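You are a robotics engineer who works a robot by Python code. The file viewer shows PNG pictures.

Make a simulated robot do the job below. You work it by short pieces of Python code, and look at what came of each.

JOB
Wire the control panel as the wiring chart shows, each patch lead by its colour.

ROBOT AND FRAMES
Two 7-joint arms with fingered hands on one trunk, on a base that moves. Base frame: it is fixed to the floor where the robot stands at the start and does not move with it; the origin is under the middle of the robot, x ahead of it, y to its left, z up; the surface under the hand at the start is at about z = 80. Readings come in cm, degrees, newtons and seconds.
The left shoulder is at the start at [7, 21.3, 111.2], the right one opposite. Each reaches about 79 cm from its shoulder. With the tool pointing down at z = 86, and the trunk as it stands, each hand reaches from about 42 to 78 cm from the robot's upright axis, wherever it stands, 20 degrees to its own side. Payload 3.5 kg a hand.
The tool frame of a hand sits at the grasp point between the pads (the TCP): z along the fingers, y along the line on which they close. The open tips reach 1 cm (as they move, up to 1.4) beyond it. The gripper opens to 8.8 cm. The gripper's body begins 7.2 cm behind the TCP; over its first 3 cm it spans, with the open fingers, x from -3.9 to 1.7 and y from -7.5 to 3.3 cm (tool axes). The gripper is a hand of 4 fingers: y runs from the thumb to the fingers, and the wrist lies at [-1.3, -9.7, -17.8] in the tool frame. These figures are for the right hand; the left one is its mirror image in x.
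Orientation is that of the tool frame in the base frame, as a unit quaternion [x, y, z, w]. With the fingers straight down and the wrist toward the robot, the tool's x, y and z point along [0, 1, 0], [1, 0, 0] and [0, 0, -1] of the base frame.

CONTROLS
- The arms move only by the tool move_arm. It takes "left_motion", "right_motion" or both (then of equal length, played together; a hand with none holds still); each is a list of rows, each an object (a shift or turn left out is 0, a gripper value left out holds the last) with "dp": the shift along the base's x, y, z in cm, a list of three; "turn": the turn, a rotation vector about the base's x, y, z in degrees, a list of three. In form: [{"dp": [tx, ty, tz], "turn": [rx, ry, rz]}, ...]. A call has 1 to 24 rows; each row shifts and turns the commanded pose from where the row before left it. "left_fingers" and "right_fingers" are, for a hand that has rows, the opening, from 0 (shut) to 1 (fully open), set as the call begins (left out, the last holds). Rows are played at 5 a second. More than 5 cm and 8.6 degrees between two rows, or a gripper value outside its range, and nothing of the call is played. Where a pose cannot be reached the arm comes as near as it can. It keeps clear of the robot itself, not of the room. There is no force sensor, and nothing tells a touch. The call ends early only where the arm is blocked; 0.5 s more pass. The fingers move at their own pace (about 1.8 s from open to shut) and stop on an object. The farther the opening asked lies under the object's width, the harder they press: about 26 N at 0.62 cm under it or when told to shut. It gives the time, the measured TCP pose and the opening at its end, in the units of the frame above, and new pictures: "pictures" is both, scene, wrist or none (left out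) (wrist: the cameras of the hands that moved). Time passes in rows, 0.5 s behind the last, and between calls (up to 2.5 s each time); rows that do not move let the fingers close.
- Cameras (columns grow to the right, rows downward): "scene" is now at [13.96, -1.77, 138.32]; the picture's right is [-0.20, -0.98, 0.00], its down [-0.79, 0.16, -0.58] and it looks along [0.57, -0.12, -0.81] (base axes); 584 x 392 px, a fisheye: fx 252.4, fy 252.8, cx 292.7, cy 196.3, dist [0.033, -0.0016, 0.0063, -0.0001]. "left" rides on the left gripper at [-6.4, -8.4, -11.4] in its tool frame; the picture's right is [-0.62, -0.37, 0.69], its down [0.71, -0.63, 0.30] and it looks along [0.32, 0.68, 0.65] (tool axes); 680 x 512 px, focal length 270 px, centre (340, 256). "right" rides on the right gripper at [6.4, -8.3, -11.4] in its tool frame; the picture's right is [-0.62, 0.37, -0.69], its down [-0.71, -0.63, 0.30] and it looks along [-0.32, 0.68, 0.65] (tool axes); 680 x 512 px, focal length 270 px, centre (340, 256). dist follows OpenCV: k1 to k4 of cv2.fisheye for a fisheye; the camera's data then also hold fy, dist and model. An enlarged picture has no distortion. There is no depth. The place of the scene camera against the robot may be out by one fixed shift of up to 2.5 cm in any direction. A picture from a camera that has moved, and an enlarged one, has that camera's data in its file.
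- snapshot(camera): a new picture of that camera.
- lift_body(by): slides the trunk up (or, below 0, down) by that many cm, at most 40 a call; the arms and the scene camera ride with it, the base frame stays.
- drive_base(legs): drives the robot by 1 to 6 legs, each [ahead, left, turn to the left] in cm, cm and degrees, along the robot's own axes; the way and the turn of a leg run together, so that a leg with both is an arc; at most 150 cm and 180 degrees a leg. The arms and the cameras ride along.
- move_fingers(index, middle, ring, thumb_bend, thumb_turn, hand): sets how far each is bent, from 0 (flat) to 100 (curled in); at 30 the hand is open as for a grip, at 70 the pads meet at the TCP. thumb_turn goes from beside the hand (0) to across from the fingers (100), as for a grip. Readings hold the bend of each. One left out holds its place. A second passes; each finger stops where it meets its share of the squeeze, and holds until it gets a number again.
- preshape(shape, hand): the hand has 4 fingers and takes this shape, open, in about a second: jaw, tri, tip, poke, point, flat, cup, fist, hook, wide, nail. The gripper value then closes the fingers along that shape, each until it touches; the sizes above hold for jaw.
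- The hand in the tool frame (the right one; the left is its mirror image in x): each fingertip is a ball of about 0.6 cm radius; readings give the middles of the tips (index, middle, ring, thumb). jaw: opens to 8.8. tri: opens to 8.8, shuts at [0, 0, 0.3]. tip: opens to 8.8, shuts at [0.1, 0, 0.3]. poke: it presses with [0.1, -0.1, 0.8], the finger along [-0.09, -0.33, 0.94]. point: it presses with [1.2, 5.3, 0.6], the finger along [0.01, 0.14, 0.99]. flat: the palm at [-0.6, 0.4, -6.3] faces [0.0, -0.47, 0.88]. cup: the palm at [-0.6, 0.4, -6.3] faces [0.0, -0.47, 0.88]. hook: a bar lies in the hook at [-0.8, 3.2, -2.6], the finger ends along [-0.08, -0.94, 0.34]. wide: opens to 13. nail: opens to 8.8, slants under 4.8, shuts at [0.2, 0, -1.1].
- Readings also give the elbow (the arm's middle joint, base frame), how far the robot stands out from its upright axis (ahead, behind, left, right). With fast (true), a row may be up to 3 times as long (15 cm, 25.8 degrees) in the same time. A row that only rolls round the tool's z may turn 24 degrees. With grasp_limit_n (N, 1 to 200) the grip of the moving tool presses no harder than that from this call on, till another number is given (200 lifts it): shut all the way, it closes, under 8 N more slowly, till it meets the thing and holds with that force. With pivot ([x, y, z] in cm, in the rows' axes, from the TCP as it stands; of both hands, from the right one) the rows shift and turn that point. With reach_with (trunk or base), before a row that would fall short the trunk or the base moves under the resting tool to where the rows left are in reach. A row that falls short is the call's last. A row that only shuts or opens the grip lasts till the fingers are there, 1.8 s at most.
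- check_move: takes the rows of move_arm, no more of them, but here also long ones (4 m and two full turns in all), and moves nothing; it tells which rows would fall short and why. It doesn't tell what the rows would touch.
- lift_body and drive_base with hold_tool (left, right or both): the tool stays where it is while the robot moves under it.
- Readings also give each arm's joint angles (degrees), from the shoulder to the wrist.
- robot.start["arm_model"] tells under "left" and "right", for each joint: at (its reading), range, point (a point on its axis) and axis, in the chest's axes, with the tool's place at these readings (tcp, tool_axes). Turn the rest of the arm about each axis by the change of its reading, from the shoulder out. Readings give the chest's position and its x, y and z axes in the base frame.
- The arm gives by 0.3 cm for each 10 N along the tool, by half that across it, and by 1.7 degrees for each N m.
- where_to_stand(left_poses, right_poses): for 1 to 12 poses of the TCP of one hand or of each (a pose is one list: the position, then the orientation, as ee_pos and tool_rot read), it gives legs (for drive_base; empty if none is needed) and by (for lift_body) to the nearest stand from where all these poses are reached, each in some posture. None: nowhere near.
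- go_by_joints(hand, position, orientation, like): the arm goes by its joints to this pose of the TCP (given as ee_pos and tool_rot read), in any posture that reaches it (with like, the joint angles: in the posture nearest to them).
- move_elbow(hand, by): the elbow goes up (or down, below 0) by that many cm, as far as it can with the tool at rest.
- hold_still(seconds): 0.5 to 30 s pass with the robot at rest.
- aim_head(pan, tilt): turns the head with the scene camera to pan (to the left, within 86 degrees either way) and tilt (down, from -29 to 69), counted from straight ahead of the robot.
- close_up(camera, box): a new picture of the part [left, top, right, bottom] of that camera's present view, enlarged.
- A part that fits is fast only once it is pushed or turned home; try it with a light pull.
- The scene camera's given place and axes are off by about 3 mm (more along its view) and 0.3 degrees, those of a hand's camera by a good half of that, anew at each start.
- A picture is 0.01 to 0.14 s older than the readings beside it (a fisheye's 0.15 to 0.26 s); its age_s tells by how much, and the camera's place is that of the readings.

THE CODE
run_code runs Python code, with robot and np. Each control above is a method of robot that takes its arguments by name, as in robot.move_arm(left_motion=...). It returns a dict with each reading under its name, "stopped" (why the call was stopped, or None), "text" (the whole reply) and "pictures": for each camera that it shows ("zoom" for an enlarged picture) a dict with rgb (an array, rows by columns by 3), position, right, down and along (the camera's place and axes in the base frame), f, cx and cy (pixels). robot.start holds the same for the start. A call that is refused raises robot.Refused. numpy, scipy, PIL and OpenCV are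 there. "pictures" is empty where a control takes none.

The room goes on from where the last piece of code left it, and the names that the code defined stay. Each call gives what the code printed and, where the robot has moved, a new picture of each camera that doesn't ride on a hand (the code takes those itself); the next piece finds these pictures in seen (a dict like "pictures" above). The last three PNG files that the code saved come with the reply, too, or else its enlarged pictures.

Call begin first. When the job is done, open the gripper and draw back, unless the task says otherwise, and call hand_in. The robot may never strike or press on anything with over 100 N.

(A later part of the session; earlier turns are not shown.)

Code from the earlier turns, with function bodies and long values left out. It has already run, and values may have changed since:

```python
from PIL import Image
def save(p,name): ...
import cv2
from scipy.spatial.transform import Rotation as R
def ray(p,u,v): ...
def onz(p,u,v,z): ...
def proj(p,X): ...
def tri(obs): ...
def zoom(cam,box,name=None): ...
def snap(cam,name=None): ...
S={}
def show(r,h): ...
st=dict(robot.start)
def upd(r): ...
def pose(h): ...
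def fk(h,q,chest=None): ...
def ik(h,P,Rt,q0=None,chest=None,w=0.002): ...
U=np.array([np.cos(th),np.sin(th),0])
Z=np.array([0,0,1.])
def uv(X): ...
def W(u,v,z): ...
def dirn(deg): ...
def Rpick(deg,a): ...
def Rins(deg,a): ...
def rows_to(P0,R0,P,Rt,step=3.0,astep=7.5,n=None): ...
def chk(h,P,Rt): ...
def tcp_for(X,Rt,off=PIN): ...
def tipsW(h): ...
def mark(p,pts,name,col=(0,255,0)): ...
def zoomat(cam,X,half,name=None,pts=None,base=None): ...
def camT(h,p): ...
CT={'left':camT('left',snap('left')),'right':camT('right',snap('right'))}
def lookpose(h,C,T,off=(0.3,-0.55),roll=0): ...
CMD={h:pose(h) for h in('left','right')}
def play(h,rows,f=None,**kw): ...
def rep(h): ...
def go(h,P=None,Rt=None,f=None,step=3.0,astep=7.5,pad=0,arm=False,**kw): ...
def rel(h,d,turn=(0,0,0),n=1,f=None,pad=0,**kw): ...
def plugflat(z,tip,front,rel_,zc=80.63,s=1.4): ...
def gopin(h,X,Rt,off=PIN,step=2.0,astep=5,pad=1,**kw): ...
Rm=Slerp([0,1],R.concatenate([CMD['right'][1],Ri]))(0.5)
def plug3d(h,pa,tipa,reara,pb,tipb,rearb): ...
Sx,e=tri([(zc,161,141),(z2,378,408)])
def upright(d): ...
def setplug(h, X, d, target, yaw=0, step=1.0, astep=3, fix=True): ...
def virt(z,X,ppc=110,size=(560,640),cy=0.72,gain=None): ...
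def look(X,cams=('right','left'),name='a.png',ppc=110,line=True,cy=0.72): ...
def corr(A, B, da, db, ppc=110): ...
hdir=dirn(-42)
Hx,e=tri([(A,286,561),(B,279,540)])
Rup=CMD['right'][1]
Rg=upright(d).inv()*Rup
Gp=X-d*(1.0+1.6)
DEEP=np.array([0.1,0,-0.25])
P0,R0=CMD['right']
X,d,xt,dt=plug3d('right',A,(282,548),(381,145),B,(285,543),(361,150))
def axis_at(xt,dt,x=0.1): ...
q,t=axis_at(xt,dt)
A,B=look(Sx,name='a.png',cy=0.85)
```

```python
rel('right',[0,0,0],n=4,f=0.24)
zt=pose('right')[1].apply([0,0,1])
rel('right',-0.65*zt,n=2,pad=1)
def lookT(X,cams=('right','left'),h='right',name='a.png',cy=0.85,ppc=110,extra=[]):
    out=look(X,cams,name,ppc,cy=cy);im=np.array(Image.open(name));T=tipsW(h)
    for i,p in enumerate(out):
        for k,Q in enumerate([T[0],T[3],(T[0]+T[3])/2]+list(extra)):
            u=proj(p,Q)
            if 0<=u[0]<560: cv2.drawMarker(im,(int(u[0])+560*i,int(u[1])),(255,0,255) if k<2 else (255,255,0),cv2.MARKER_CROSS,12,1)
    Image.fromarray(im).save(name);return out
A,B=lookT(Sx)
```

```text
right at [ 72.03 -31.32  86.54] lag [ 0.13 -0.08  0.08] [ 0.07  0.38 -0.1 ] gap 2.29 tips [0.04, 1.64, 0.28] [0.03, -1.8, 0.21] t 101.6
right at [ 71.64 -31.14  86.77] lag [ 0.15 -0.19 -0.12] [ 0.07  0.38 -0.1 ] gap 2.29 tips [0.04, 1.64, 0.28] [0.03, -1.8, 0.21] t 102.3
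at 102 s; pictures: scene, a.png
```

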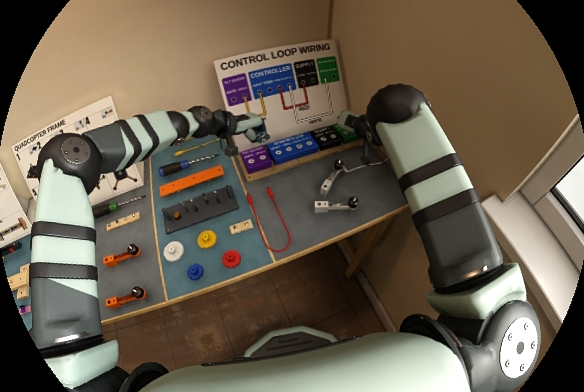

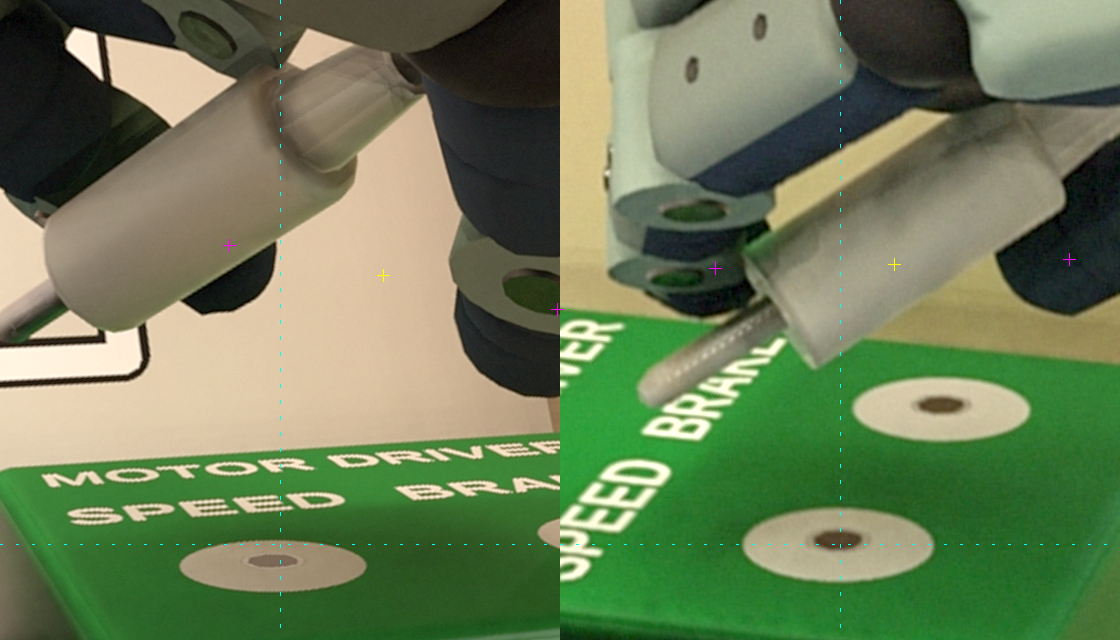

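```python
upd(robot.hold_still(seconds=1.5))
wl=snap('left');z=zoomat('left',Sx+[-5,0,5],120,'a.png',base=wl);wr=snap('right','b.png')
```

```text
at 104 s; pictures: scene, a.png, b.png
```

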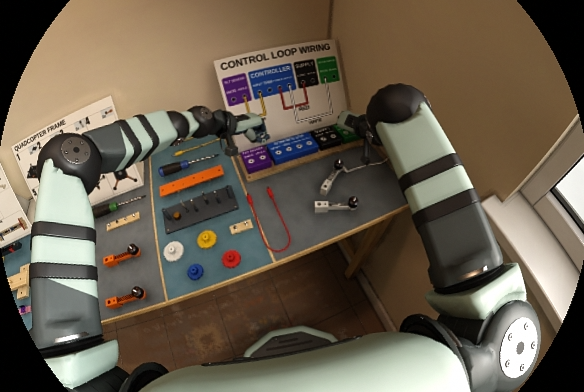

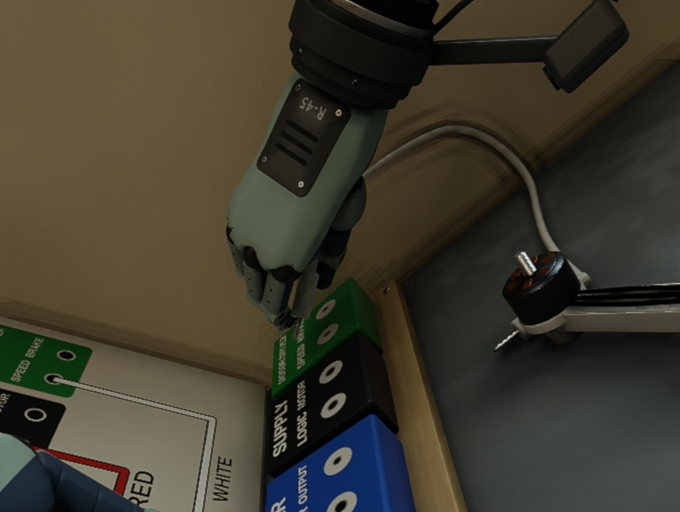

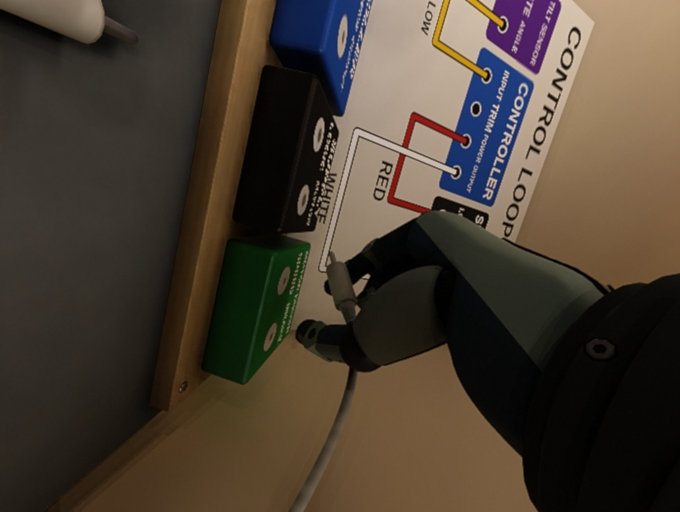

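```python
rel('right',[0,0,0],n=7,f=0.0,grasp_limit_n=4)
wl=snap('left');z=zoomat('left',Sx+[0,0,3],50,'a.png',base=wl);wr=zoom('right',[230,200,430,400],'b.png')
```

```text
right at [ 71.67 -31.15  86.78] lag [ 0.18 -0.2  -0.11] [ 0.07  0.38 -0.1 ] gap 0.0 tips [0.19, 0.26, 0.4] [0.04, -0.53, 0.25] t 106.4
at 106 s; pictures: scene, a.png, b.png
```

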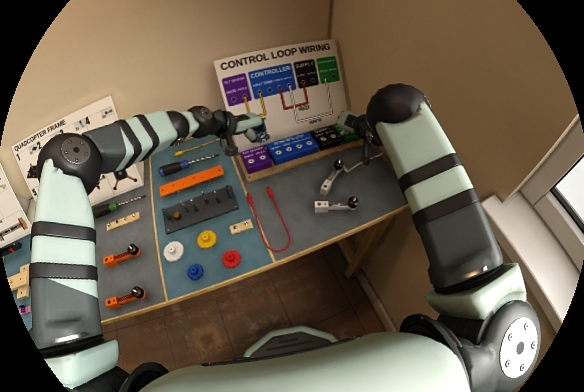

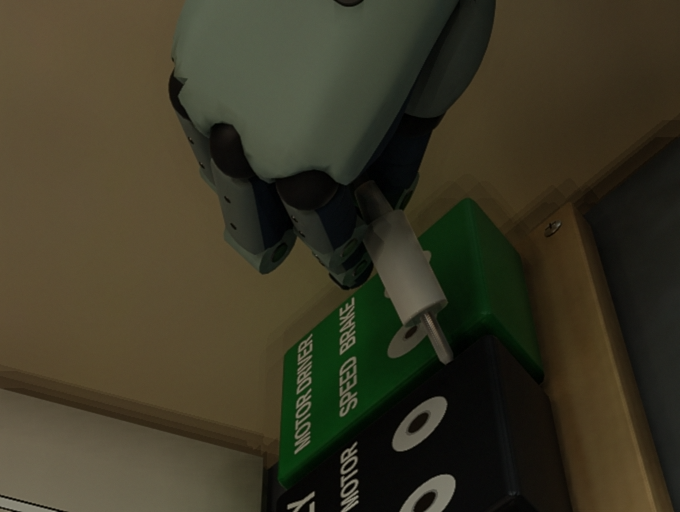

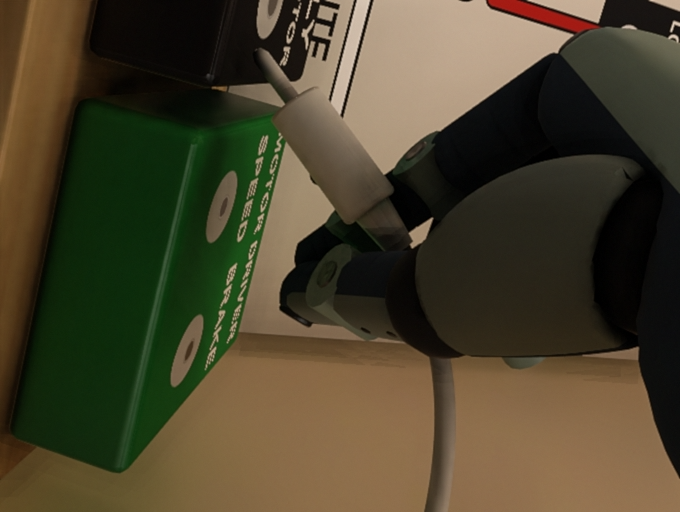

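```python
rel('right',[0,0,3],n=3)
gopin('right',W(55,-46.5,89),Rm)
wl=snap('left');z=zoomat('left',W(52,-45,85),110,'a.png',base=wl);wr=snap('right','b.png')
```

```text
right at [ 71.55 -31.16  89.82] lag [ 0.06 -0.21 -0.07] [ 0.07  0.38 -0.1 ] gap 0.0 tips [0.19, 0.31, 0.33] [-0.08, -0.46, 0.41] t 107.4
right at [ 63.61 -33.95  89.35] lag [ 0.15 -0.12  0.04] [0.43 0.14 0.07] gap 0.0 tips [0.19, 0.31, 0.33] [-0.08, -0.46, 0.41] t 110.5
   q [127.   8. -13.  99.  -5.  34.  -1.] elbow uv [ 25.48 -32.08 126.61]
at 111 s; pictures: scene, a.png, b.png
```

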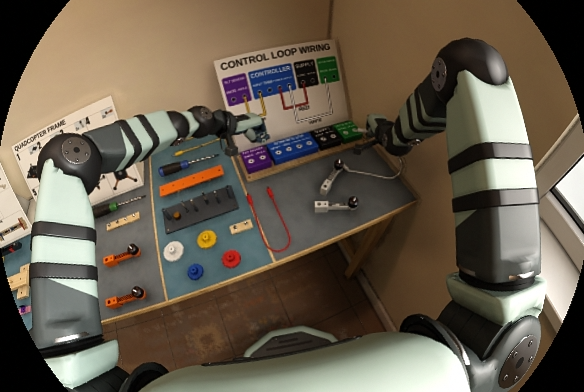

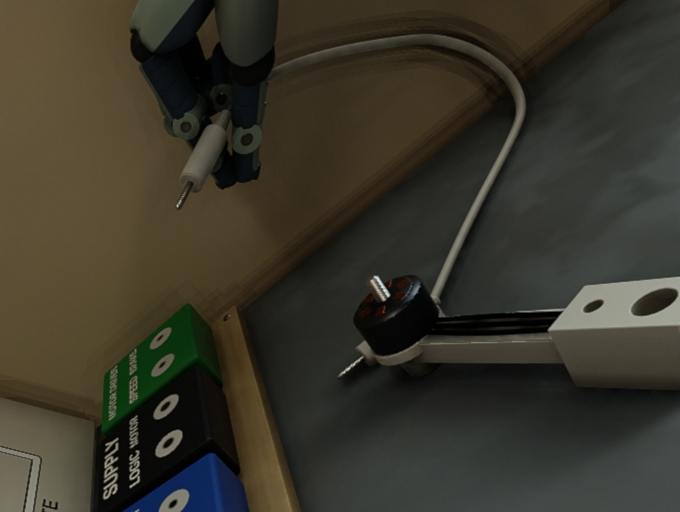

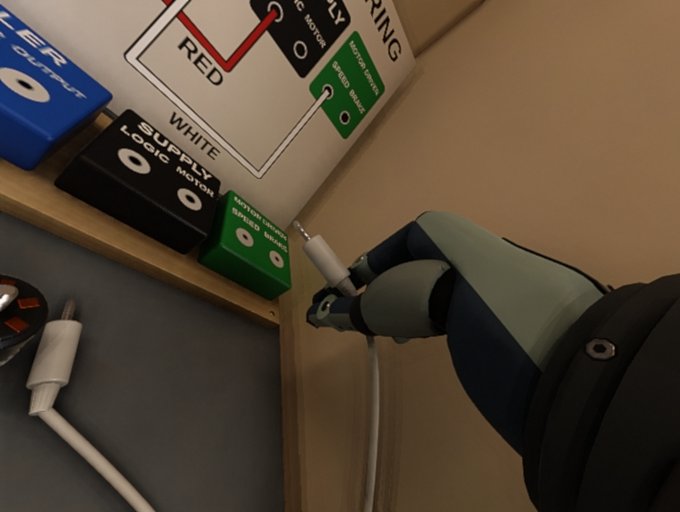

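```python
Rd=Rpick(25,0)
gopin('right',W(50.5,-47,86),Rd)
gopin('right',W(50.5,-47,81.6),Rd,step=1)
rel('right',[0,0,0],n=5,f=0.4)
snap('right','a.png')
rel('right',[0,0,7],n=5,pad=1)
wl=snap('left');z=zoomat('left',W(52,-45,83),110,'b.png',base=wl);wr=snap('right','c.png')
```

```text
right at [ 59.48 -35.42  86.26] lag [ 0.25 -0.16 -0.07] [ 0.3  -0.29 -0.29] gap 0.0 tips [0.19, 0.31, 0.33] [-0.08, -0.46, 0.41] t 113.3
   q [121.   5.   3.  81.  38. -16.  43.] elbow uv [ 27.83 -29.91 124.08]
right at [ 59.34 -35.4   81.82] lag [ 0.11 -0.14 -0.11] [ 0.36 -0.04 -0.29] gap 0.0 tips [0.19, 0.31, 0.33] [-0.08, -0.46, 0.41] t 114.8
   q [115.   5.   3.  78.  37. -13.  45.] elbow uv [ 29.07 -30.78 121.02]
right at [ 59.33 -35.4   81.86] lag [ 0.1  -0.14 -0.07] [ 0.34  0.07 -0.18] gap 3.51 tips [-0.03, 2.47, 0.4] [0.03, -2.39, 0.25] t 116.8
right at [ 59.36 -35.46  88.92] lag [ 0.13 -0.2  -0.01] [ 0.25 -0.06 -0.18] gap 3.51 tips [-0.03, 2.47, 0.4] [0.03, -2.39, 0.25] t 118.2
at 118 s; pictures: scene, a.png, b.png, c.png
```

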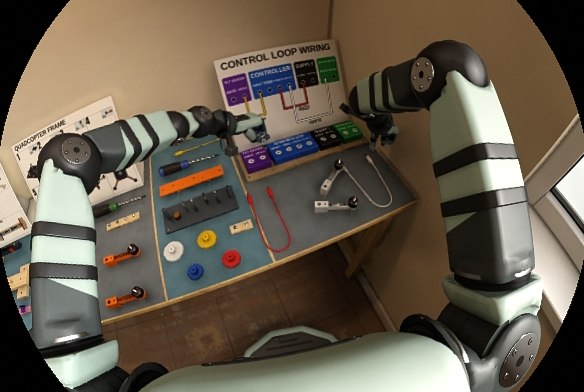

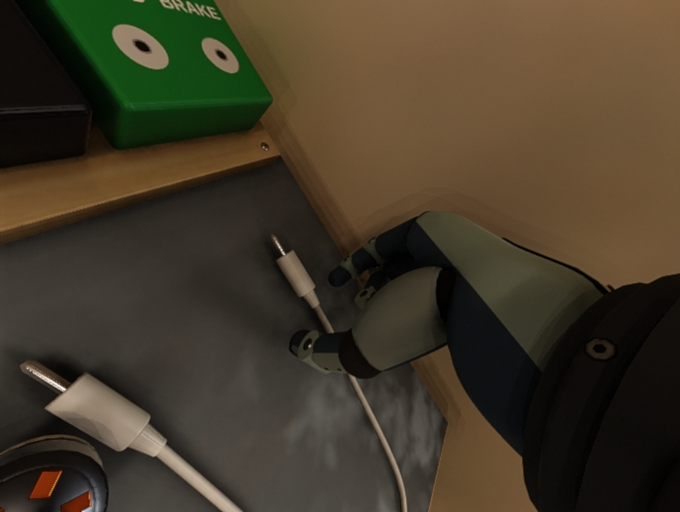

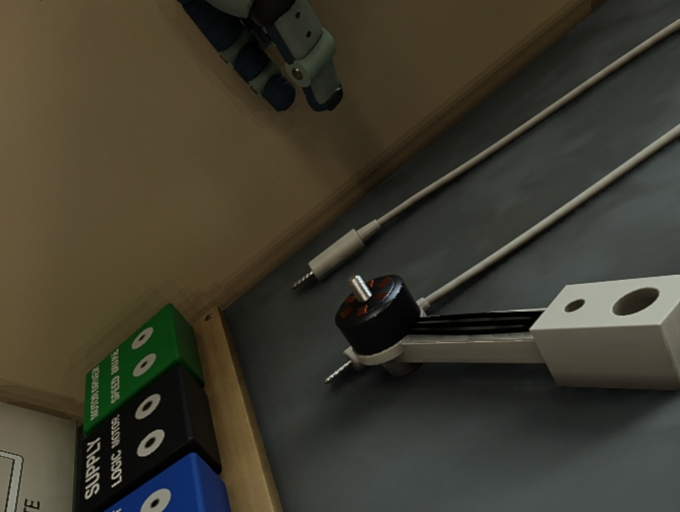

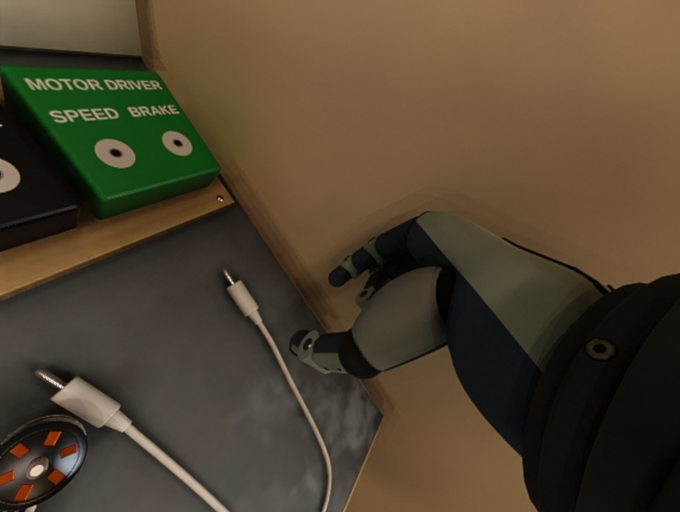

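```python
def Raxes(y=None,z=None,x=None):
    if y is None: y=np.cross(z,x)
    if x is None: x=np.cross(y,z)
    return R.from_matrix(np.c_[x,y,z])
def RpickL(deg,a=0):
    h=dirn(deg);a=np.radians(a)
    return Raxes(z=np.sin(a)*h-np.cos(a)*Z,x=np.cos(a)*h+np.sin(a)*Z)
def RhandL(deg): return Raxes(z=dirn(deg),x=-Z)
def Rdown(deg): return Raxes(y=dirn(deg),z=-Z)
c0=np.array(st['chest position']);C0=np.array(st['chest axes']).T
for du in (0,6):
  ch=(c0+du*U,C0);print('du',du)
  for h,n,P,Rt in [('left','r1',[57,2,79.6],RpickL(12)),('left','r2',[58.5,-4,79.6],RpickL(12)),('left','ho-78',W(50,-20,92),RhandL(-78)),('left','ho-50',W(50,-20,92),RhandL(-50)),('right','ho',W(50,-20,94),Rdown(12)),('right','ho45',W(50,-20,94),Rdown(45)),('right','POWER',S['POWER']+[0,0,2.3],Rdown(12)),('right','SPEED',S['SPEED']+[0,0,2.3],Rdown(0)),('right','ANGLE',S['ANGLE']+[0,0,2.3],Rdown(20))]:
    q,e,pts=ik(h,np.array(P),Rt,chest=ch);print(h,n,q.round(),round(e,2),'elbow',uv(pts[3]),'wrist',uv(pts[5]))
rel('right',[0,0,8],n=3)
gopin('right',W(48,-36,98),Rdown(12),step=3,astep=7)
r=upd(robot.aim_head(pan=0,tilt=69))
```

```text
du 0
left r1 [105.   5.  24.  68. -13. -29. -71.] 0.0 elbow [ 40.36  14.41 116.12] wrist [57.43 -0.45 97.38]
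left r2 [100.  -3.  27.  56. -11. -32. -66.] 0.0 elbow [ 39.62  10.07 113.61] wrist [57.62 -6.63 97.38]
left ho-78 [ 74.  24.  59.  99. -47.  30. -23.] 0.0 elbow [ 39.5   23.02 102.29] wrist [40.38 -2.18 90.74]
left ho-50 [ 55.   8.  72.  94. -82.  50. -68.] 0.0 elbow [34.87 15.38 93.41] wrist [33.14 -8.78 90.74]
right ho [145.   1.  20. 112.  12.   3.  -3.] 0.0 elbow [ 21.39 -25.79 133.83] wrist [ 40.31 -21.22 111.78]
right ho45 [141.   9.  14. 105.  -9.  -9. -40.] 0.0 elbow [ 21.76 -30.65 132.22] wrist [ 42.53 -26.29 111.78]
right POWER [115.  -3.   3.  66.  -4. -13.  -7.] 0.0 elbow [ 30.11 -26.8  121.05] wrist [ 54.1  -29.51 104.06]
right SPEED [106.  11.  -3.  46.  -7. -23.  -7.] 0.0 elbow [ 29.16 -34.28 116.39] wrist [ 54.04 -44.21 104.06]
right ANGLE [116. -14.   8.  66.  -2. -12.  -4.] 0.0 elbow [ 30.4  -20.99 121.13] wrist [ 54.42 -19.03 104.06]
du 6
left r1 [111.   6.  25.  87. -11. -16. -73.] 0.0 elbow [ 45.74  15.22 119.38] wrist [57.43 -0.45 97.38]
left r2 [107.  -2.  28.  77.  -9. -19. -67.] 0.0 elbow [ 45.24  10.86 117.61] wrist [57.62 -6.63 97.38]
left ho-78 [ 70.  23.  57. 109. -58.  35. -38.] 0.0 elbow [ 44.83  22.55 100.25] wrist [40.38 -2.18 90.74]
left ho-50 [ 35.   5.  86. 103. -84.  35. -92.] 0.0 elbow [33.94 15.09 86.93] wrist [33.14 -8.78 90.74]
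right ho [150.   6.  24. 126.  18.  10.  -2.] 0.0 elbow [ 24.57 -27.99 135.52] wrist [ 40.31 -21.22 111.78]
right ho45 [147.  17.  16. 120.  -3.  -3. -44.] 0.0 elbow [ 24.2  -33.68 133.72] wrist [ 42.53 -26.29 111.78]
right POWER [124.   1.   5.  87.  -2.  -1. -10.] 0.0 elbow [ 33.87 -27.95 125.52] wrist [ 54.1  -29.51 104.06]
right SPEED [119.  14.  -5.  72.  -7. -10. -12.] 0.0 elbow [ 32.77 -35.24 122.42] wrist [ 54.04 -44.21 104.06]
right ANGLE [125. -11.  13.  87.   1.  -1.  -6.] 0.0 elbow [ 34.42 -21.87 125.6 ] wrist [ 54.42 -19.03 104.06]
right at [ 59.4  -35.43  96.98] lag [ 0.17 -0.17  0.05] [ 0.25 -0.06 -0.18] gap 3.51 tips [-0.03, 2.47, 0.4] [0.03, -2.39, 0.25] t 119.4
right at [ 54.8  -25.27  98.39] lag [ 0.23 -0.18  0.06] [ 0.29  0.36 -0.07] gap 3.51 tips [-0.03, 2.47, 0.4] [0.03, -2.39, 0.25] t 122.0
   q [153.  17.  -1. 108.  -0.  -9. -25.] elbow uv [ 15.52 -33.99 135.18]
at 123 s; pictures: scene
```

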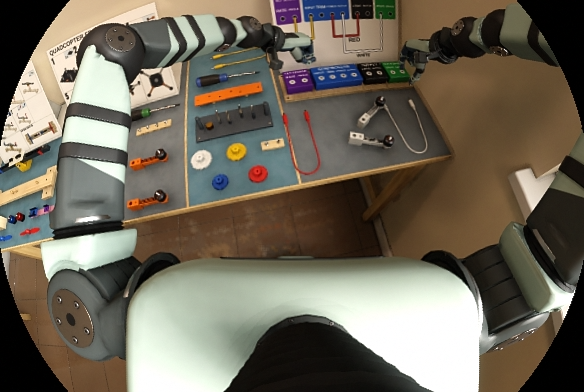

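```python
upd(robot.aim_head(pan=-8,tilt=52))
PR,RR=lookpose('right',W(46,-41,103),W(56,-16,81),off=(-0.45,-0.2))
print(uv(PR),'wrist',uv(PR+RR.apply([-1.3,-9.7,-17.8])))
q,e,pts=ik('right',PR,RR);print(q,e,uv(pts[3]))
rel('left',[0,0,5],n=2)
upd(robot.preshape(shape='nail',hand='left'))
NAIL=np.array([-0.15,0,-1.1])
RLp=RpickL(12)
gopin('left',[58.2,-4,89],RLp,off=NAIL,f=0.3,step=3,astep=7)
snap('left','a.png');snap('right','b.png');
```

```text
[ 56.71 -34.53  93.93] wrist [ 51.36 -47.51 108.61]
[107.47  31.74  28.83  50.4  -30.02 -59.14 -65.49] 0.0047311289778066 [ 24.21 -41.81 116.51]
left at [64.5  -2.59 96.24] lag [ 0.07 -0.06  0.1 ] [ 0.05  0.1  -0.04] gap 8.07 tips [-0.48, -0.47, -4.85] [-1.75, 1.54, -1.59] t 125.2
left at [58.26 -4.24 88.18] lag [-0.09 -0.27  0.28] [0.1  0.13 0.06] gap 2.53 tips [-0.2, 1.56, -1.15] [-0.07, -1.93, -1.18] t 127.8
   q [113.  -1.  29.  65. -10. -35. -62.] elbow uv [ 38.54  11.36 120.34]
at 128 s; pictures: scene, a.png, b.png
```

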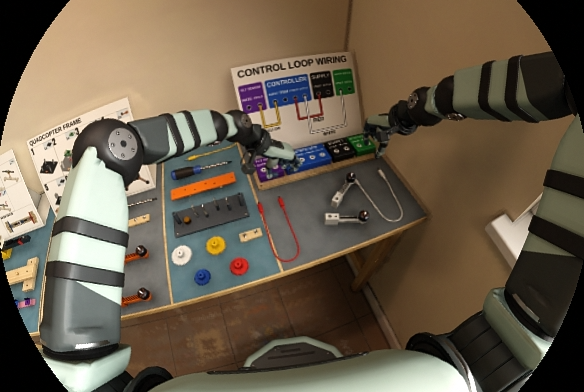

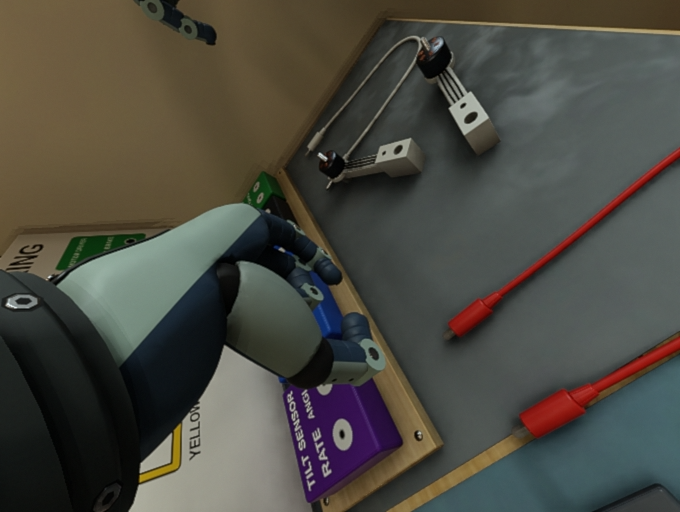

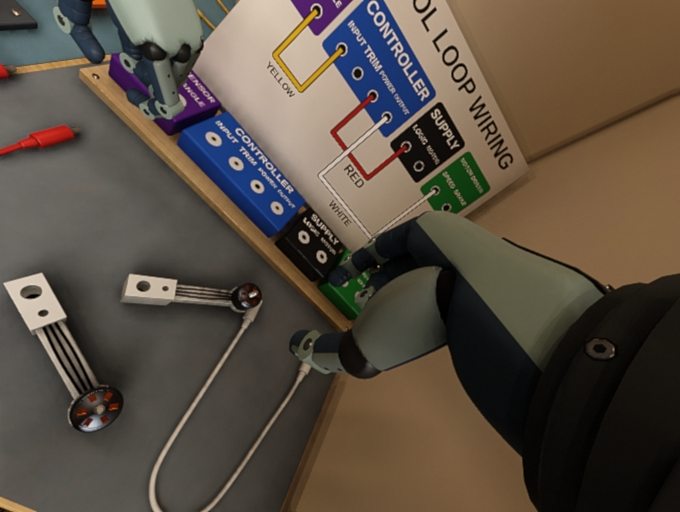

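```python
gopin('right',W(48,-34,95),Rdown(40),step=3,astep=7)
G=np.array([58,-4,80.63])
z1=zoomat('left',G,45,'a.png');z2=zoomat('right',G,42,'b.png')
```

```text
right at [ 54.22 -23.22  95.33] lag [ 0.03 -0.1   0.  ] [-0.31  0.15 -0.31] gap 3.51 tips [-0.03, 2.47, 0.4] [0.03, -2.39, 0.25] t 129.2
   q [146.  22.  -2. 102. -14. -19. -50.] elbow uv [ 17.39 -36.73 132.37]
at 129 s; pictures: scene, a.png, b.png
```

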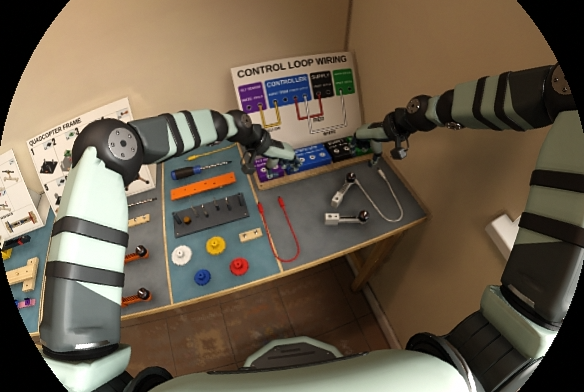

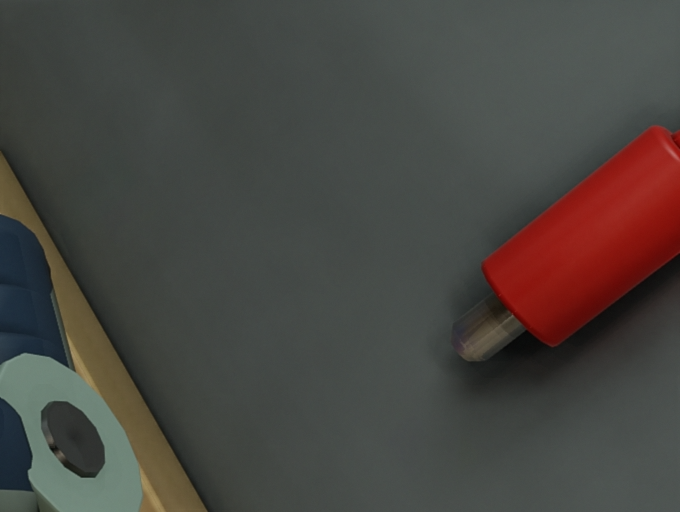

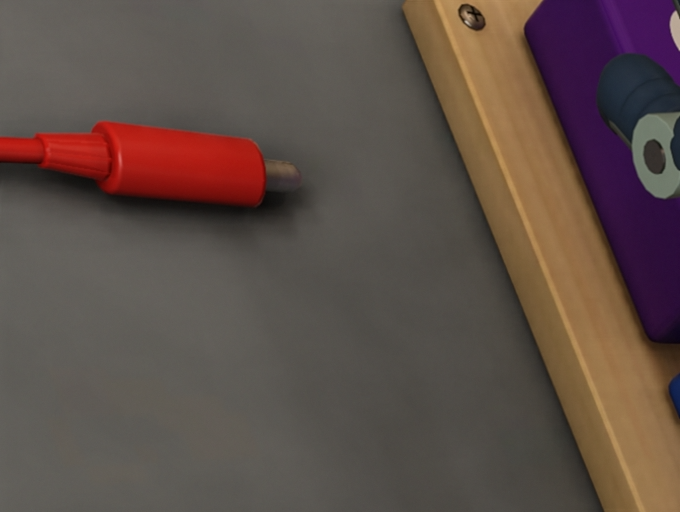

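```python
tp=tri([(z1,460,347),(z2,302,178)]);fr=tri([(z1,518,306),(z2,255,173)]);print(tp,fr,np.linalg.norm(tp[0]-fr[0]))
G,dg=plugflat(z2,(302,178),(255,173),(40,150),s=0.7);print(G,dg,uv(G))
d=dirn(dg);G=np.r_[fr[0][:2],80.63]-0.7*d;print(G)
RLp=RpickL(dg)
gopin('left',G+[0,0,4],RLp,off=NAIL,step=2,pad=0)
gopin('left',G+[0,0,1.4],RLp,off=NAIL,step=1)
T=tipsW('left');print(T)
z1=zoomat('left',G,50,'a.png',[G,T[0],T[3]]);z2=zoomat('right',G,42,'b.png',[G,T[0],T[3]])
```

```text
(array([57.25, -2.44, 80.6 ]), [0.17, 0.17]) (array([56.39, -2.58, 80.57]), [0.16, 0.16]) 0.8771762301997512
pin 0.9035332951710159 body+relief 3.673765112971312
[55.84 -2.73 80.63] 10.578340878205932 [ 53.99 -14.52  80.63]
[55.7  -2.71 80.63]
left at [55.89 -2.75 83.65] lag [ 0.04 -0.07  0.12] [0.21 0.25 0.2 ] gap 2.78 tips [-0.17, 1.92, -1.08] [-0.21, -2.03, -1.15] t 130.8
   q [111.   0.  26.  72. -12. -28. -66.] elbow uv [ 38.9   12.4  119.34]
left at [55.65 -2.86 81.21] lag [-0.2  -0.18  0.28] [0.21 0.25 0.2 ] gap 2.78 tips [-0.17, 1.92, -1.08] [-0.21, -2.03, -1.15] t 131.8
   q [107.  -0.  26.  70. -12. -27. -67.] elbow uv [ 38.96  11.54 117.42]
[[55.85 -4.78 82.28]
 [56.42 -2.48 85.14]
 [57.52 -1.93 85.81]
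 [55.07 -0.91 82.37]]
at 132 s; pictures: scene, a.png, b.png
```

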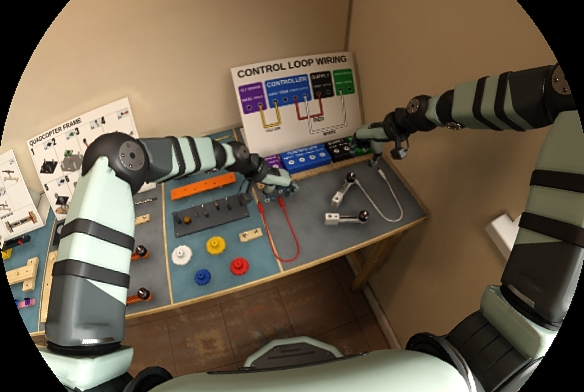

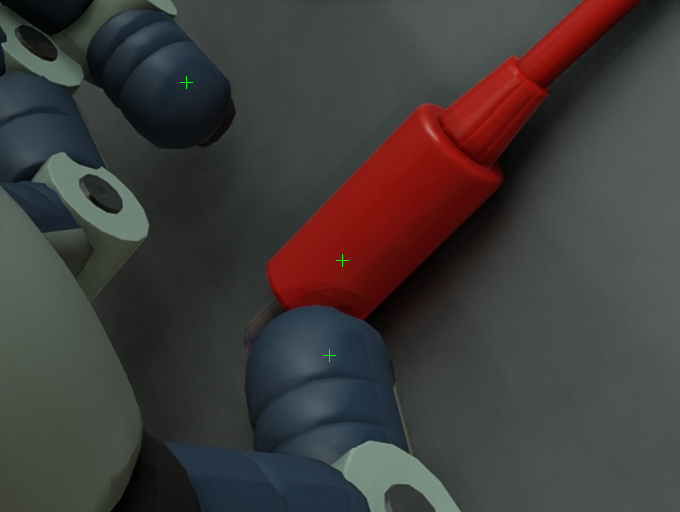

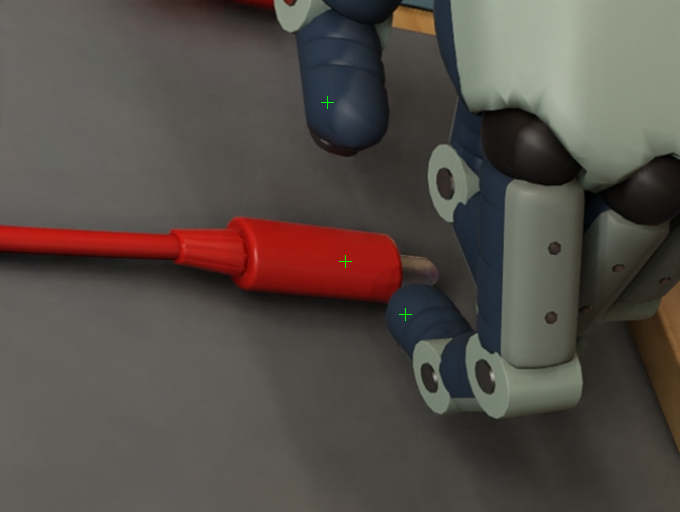

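```python
G=G-0.15*d
for dz in (0.3,0.0,-0.2,-0.35):
    go('left',tcp_for(G+[0,0,dz],RLp,NAIL),RLp,step=0.5,pad=0);print('   ',dz,tipsW('left')[[0,3],2],st['left_bend'])
rel('left',[0,0,0],n=8,f=0.0,grasp_limit_n=5)
z1=zoomat('left',G,50,'a.png',[])
rel('left',[0,0,2.4],n=3,pad=3)
T=tipsW('left');print(T)
z1=zoomat('left',T[0]/2+T[3]/2,50,'b.png',[T[0],T[3]]);z2=zoomat('right',T[0]/2+T[3]/2,42,'c.png',[T[0],T[3]])
```

```text
left at [55.64 -2.89 79.88] lag [-0.06 -0.18  0.05] [0.21 0.25 0.2 ] gap 2.78 tips [-0.17, 1.92, -1.08] [-0.21, -2.03, -1.15] t 132.8
    0.3 [80.95 81.04] [69.0, 93.0, 95.0, 50.0, 100.0]
left at [55.69 -2.67 79.67] lag [-0.01  0.04  0.14] [0.21 0.25 0.2 ] gap 2.78 tips [-0.17, 1.92, -1.08] [-0.21, -2.03, -1.15] t 133.2
    0.0 [80.74 80.83] [69.0, 93.0, 95.0, 50.0, 100.0]
left at [55.74 -2.87 79.53] lag [ 0.04 -0.16  0.2 ] [0.21 0.25 0.2 ] gap 2.78 tips [-0.17, 1.92, -1.08] [-0.21, -2.03, -1.15] t 133.7
    -0.2 [80.6  80.69] [69.0, 93.0, 95.0, 50.0, 100.0]
left at [55.61 -2.85 79.38] lag [-0.09 -0.14  0.2 ] [0.1  0.12 0.2 ] gap 2.79 tips [-0.17, 1.92, -1.08] [-0.21, -2.03, -1.15] t 134.2
    -0.35 [80.46 80.53] [70.0, 93.0, 95.0, 50.0, 100.0]
left at [55.64 -2.84 79.38] lag [-0.06 -0.13  0.2 ] [0.1  0.12 0.2 ] gap 0.8 tips [-0.4, 0.73, -1.11] [-0.23, -1.31, -1.19] t 136.3
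left at [55.7  -2.91 81.62] lag [ 0.   -0.2   0.04] [0.21 0.25 0.2 ] gap 0.72 tips [-0.4, 0.73, -1.11] [-0.23, -1.31, -1.19] t 137.6
[[55.45 -3.71 82.73]
 [56.37 -2.5  86.29]
 [57.69 -2.   86.9 ]
 [55.23 -1.67 82.82]]
at 138 s; pictures: scene, a.png, b.png, c.png
```

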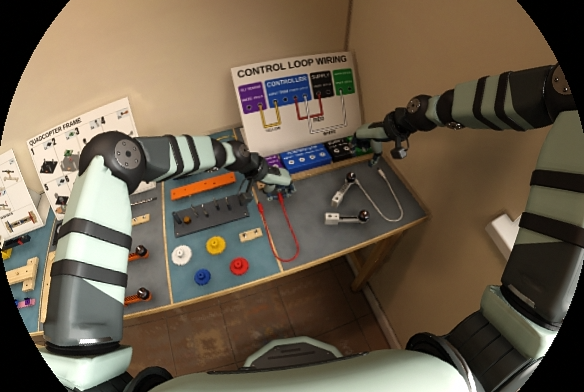

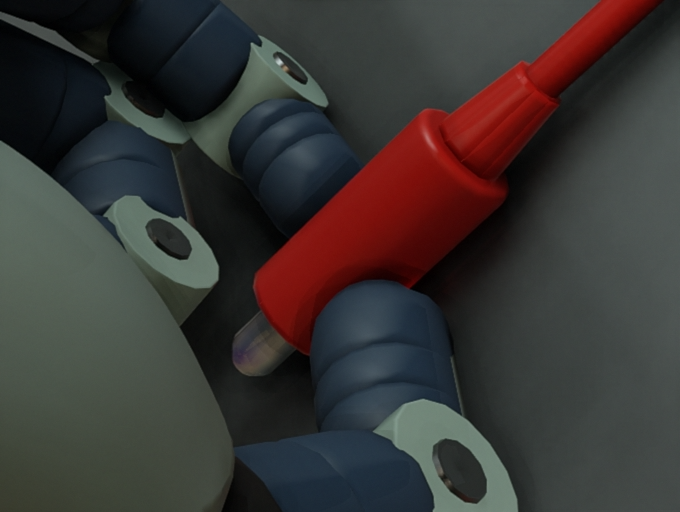

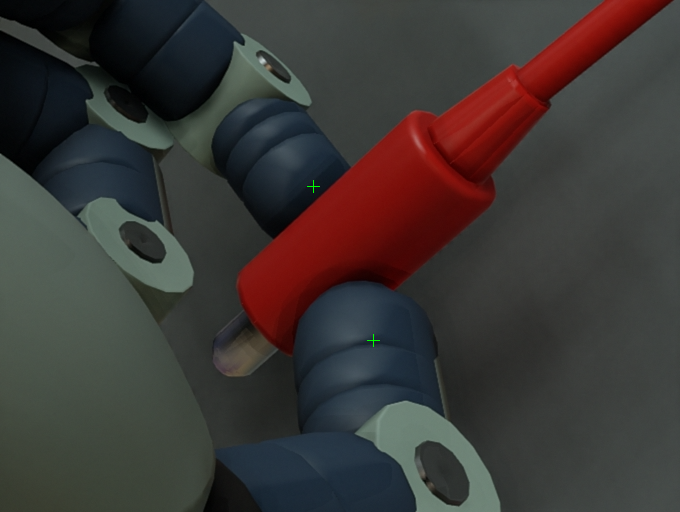

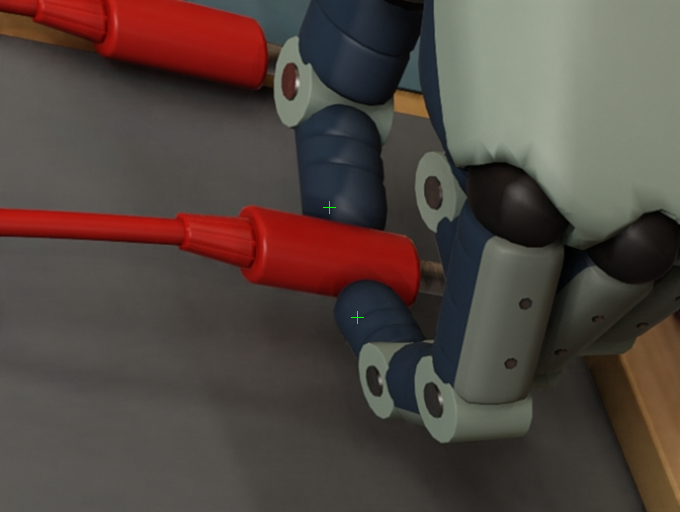

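```python
rel('left',[0,0,-1.4],n=2)
BOXL=[305,235,425,325]
ims=[zoom('left',BOXL)['rgb']]
for F in (9,14,20):
    rel('left',[0,0,0],n=6,f=0.0,grasp_limit_n=F);ims.append(zoom('left',BOXL)['rgb'])
Image.fromarray(np.vstack([np.hstack(ims[:2]),np.hstack(ims[2:])])).save('a.png')
```

```text
left at [55.76 -2.77 80.27] lag [ 0.06 -0.06  0.09] [0.21 0.25 0.2 ] gap 0.7 tips [-0.4, 0.73, -1.11] [-0.13, -1.31, -1.09] t 138.3
left at [55.52 -2.74 80.38] lag [-0.18 -0.03  0.2 ] [0.21 0.25 0.2 ] gap 0.57 tips [-0.3, 0.66, -1.0] [-0.21, -1.19, -1.26] t 139.6
left at [55.52 -2.74 80.38] lag [-0.18 -0.03  0.2 ] [0.21 0.25 0.2 ] gap 0.53 tips [-0.47, 0.65, -1.08] [-0.21, -1.19, -1.26] t 140.9
left at [55.52 -2.74 80.38] lag [-0.18 -0.03  0.2 ] [0.21 0.25 0.2 ] gap 0.49 tips [-0.33, 0.71, -1.09] [-0.21, -1.06, -1.14] t 142.2
at 142 s; pictures: scene, a.png
```

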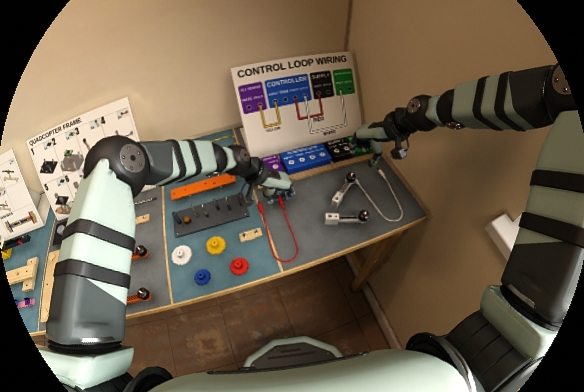

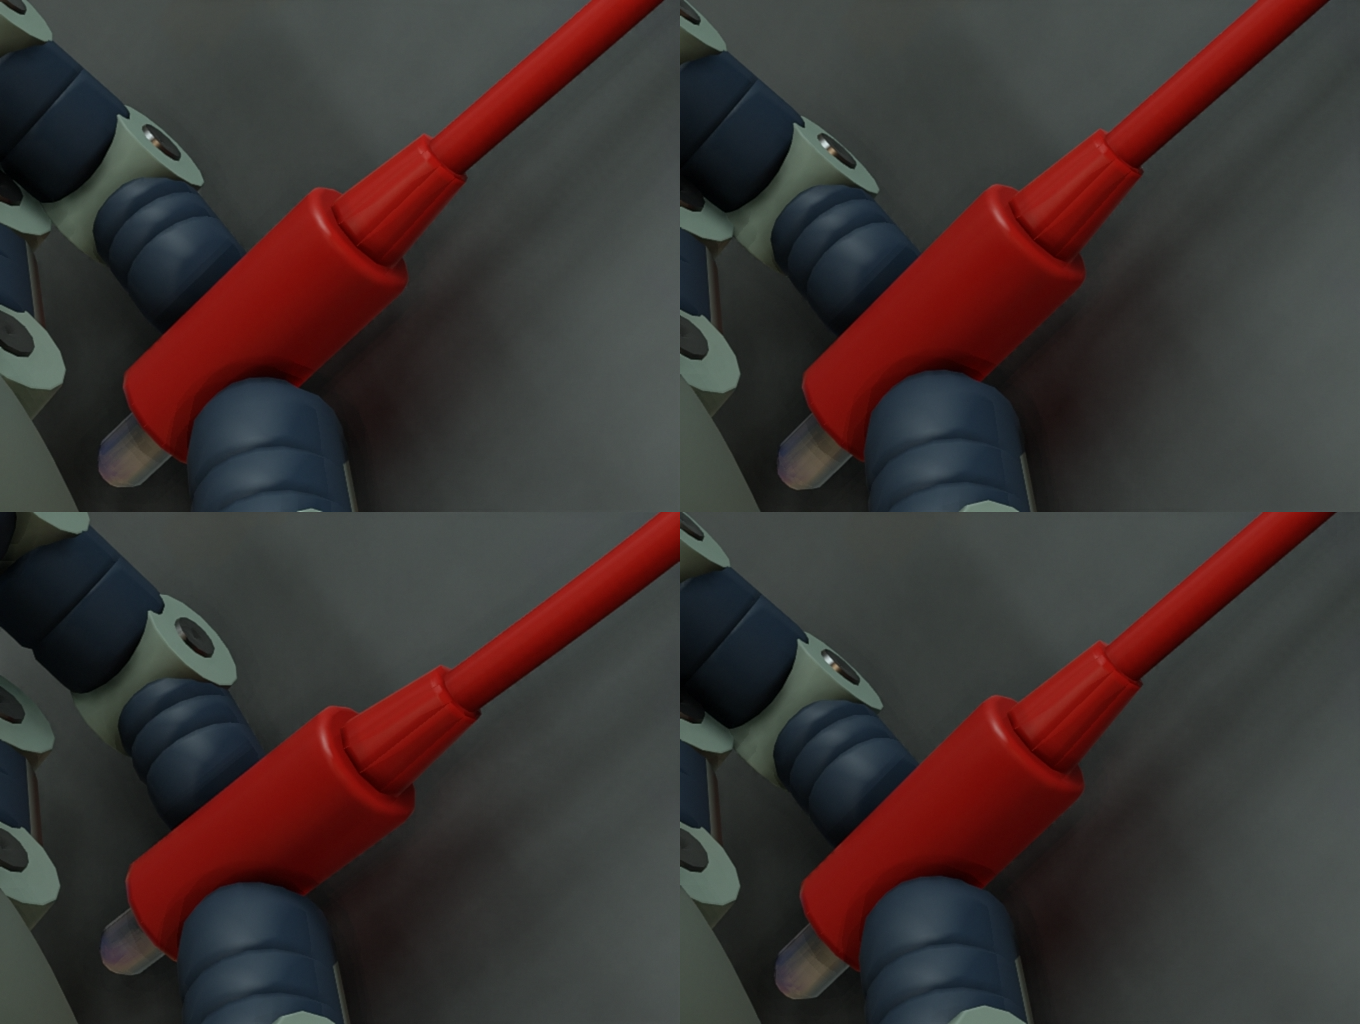

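```python
rel('left',[0,0,0],n=2,grasp_limit_n=5)
rel('left',[0,0,-0.85],n=2)
rel('left',[0,0,0],n=5,f=0.27)
rel('left',[0,0,0.3],n=1)
rel('left',0.5*d,n=1)
rel('left',[0,0,-0.45],n=2,pad=1)
ims=[zoom('left',BOXL)['rgb']]
rel('left',[0,0,0],n=8,f=0.0,grasp_limit_n=5)
rel('left',[0,0,2.4],n=3,pad=1)
rel('left',[0,0,0],n=3,f=0.0,grasp_limit_n=9)
ims.append(zoom('left',BOXL)['rgb']);Image.fromarray(np.hstack(ims)).save('a.png')
T=tipsW('left');z2=zoomat('right',T[0]/2+T[3]/2,42,'c.png',[T[0],T[3]])
```

```text
left at [55.52 -2.74 80.38] lag [-0.18 -0.03  0.2 ] [0.21 0.25 0.2 ] gap 0.49 tips [-0.43, 0.69, -1.03] [-0.31, -1.23, -1.09] t 143.1
left at [55.61 -2.71 79.44] lag [-0.09 -0.    0.11] [0.21 0.25 0.2 ] gap 0.55 tips [-0.4, 0.67, -0.97] [-0.31, -1.23, -1.09] t 144.4
left at [55.64 -2.63 79.55] lag [-0.06  0.08  0.22] [0.21 0.25 0.2 ] gap 2.31 tips [-0.15, 1.58, -1.1] [-0.18, -1.78, -1.15] t 146.9
left at [55.6  -2.74 79.6 ] lag [-0.1  -0.03 -0.03] [0.21 0.25 0.2 ] gap 2.47 tips [-0.21, 1.88, -1.14] [-0.1, -1.85, -1.15] t 147.5
left at [56.16 -2.78 79.77] lag [-0.03 -0.17  0.14] [0.21 0.25 0.2 ] gap 2.4 tips [-0.21, 1.85, -1.08] [-0.1, -1.85, -1.15] t 148.3
left at [55.99 -2.8  79.53] lag [-0.2  -0.19  0.35] [0.1  0.12 0.2 ] gap 2.44 tips [-0.21, 1.65, -1.14] [-0.1, -1.85, -1.15] t 149.1
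left at [55.99 -2.83 79.53] lag [-0.2  -0.22  0.35] [0.1  0.12 0.2 ] gap 0.8 tips [-0.25, 0.79, -1.07] [-0.18, -1.28, -1.24] t 151.1
left at [56.17 -2.63 81.81] lag [-0.02 -0.02  0.23] [0.21 0.25 0.2 ] gap 0.72 tips [-0.25, 0.79, -1.07] [-0.18, -1.28, -1.24] t 152.2
left at [56.18 -2.62 81.81] lag [-0.01 -0.01  0.23] [0.21 0.25 0.2 ] gap 0.6 tips [-0.34, 0.71, -1.0] [-0.18, -1.28, -1.24] t 152.9
at 153 s; pictures: scene, a.png, c.png
```

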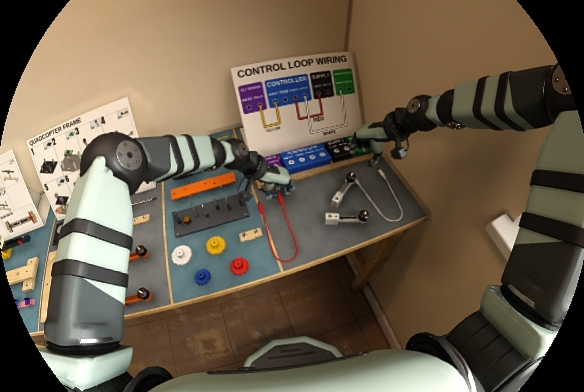

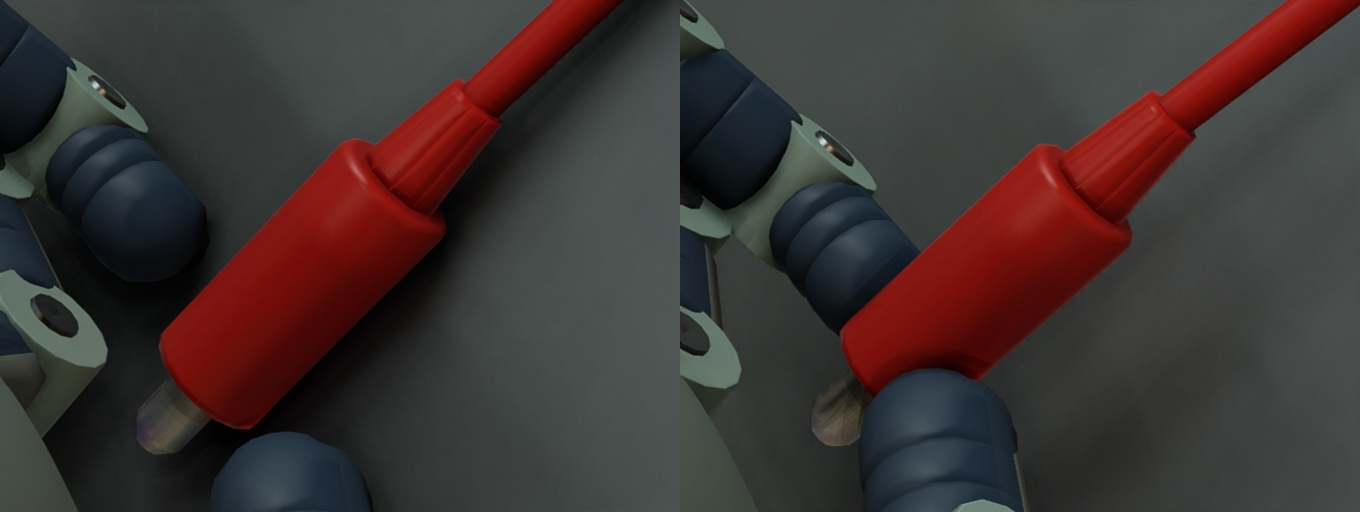

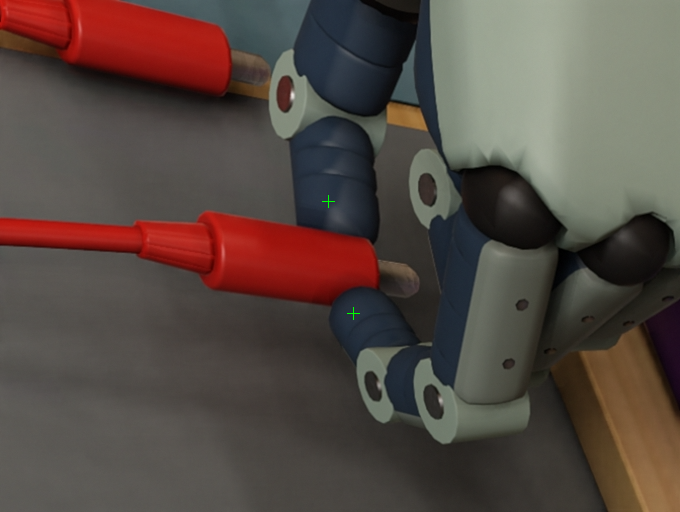

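```python
upd(robot.preshape(shape='tri',hand='right'))
RH=Rdown(52)
gopin('right',W(54,-36,98),RH,f=0.35,step=3,astep=7)
rel('left',[0,0,6],n=4)
HO=W(53,-25,93);RLh=RhandL(-82)
chk('left',tcp_for(HO,RLh,NAIL),RLh)
gopin('left',HO,RLh,off=NAIL,step=2,astep=5)
snap('left','a.png');snap('right','b.png');
```

```text
right at [ 60.69 -24.02  98.21] lag [ 0.2  -0.24 -0.12] [-0.07  0.51 -0.43] gap 3.29 tips [0.72, 2.2, 0.43] [-0.04, -2.43, 0.3] t 155.1
   q [134.  22.   3.  76. -21. -40. -52.] elbow uv [ 20.89 -37.91 128.15]
left at [56.09 -2.72 87.74] lag [-0.1  -0.11  0.16] [0.21 0.25 0.2 ] gap 0.64 tips [-0.55, 0.82, -0.98] [-0.32, -1.15, -1.18] t 156.4
every row is in reach
left fingertips at the last pose, as now bent (base frame): [[57.9, -13.1, 93.4], [56.4, -9.3, 92.2], [56.2, -8.8, 90.8], [55.9, -13.2, 93.2]]
left at [ 57.2  -14.25  92.84] lag [-0.05  0.02 -0.01] [ 0.24 -0.1  -0.09] gap 0.6 tips [-0.33, 0.73, -1.09] [-0.19, -1.21, -1.07] t 161.9
   q [ 72.  17.  71.  85. -32.  22. -17.] elbow uv [ 39.25  19.08 101.08]
at 162 s; pictures: scene, a.png, b.png
```

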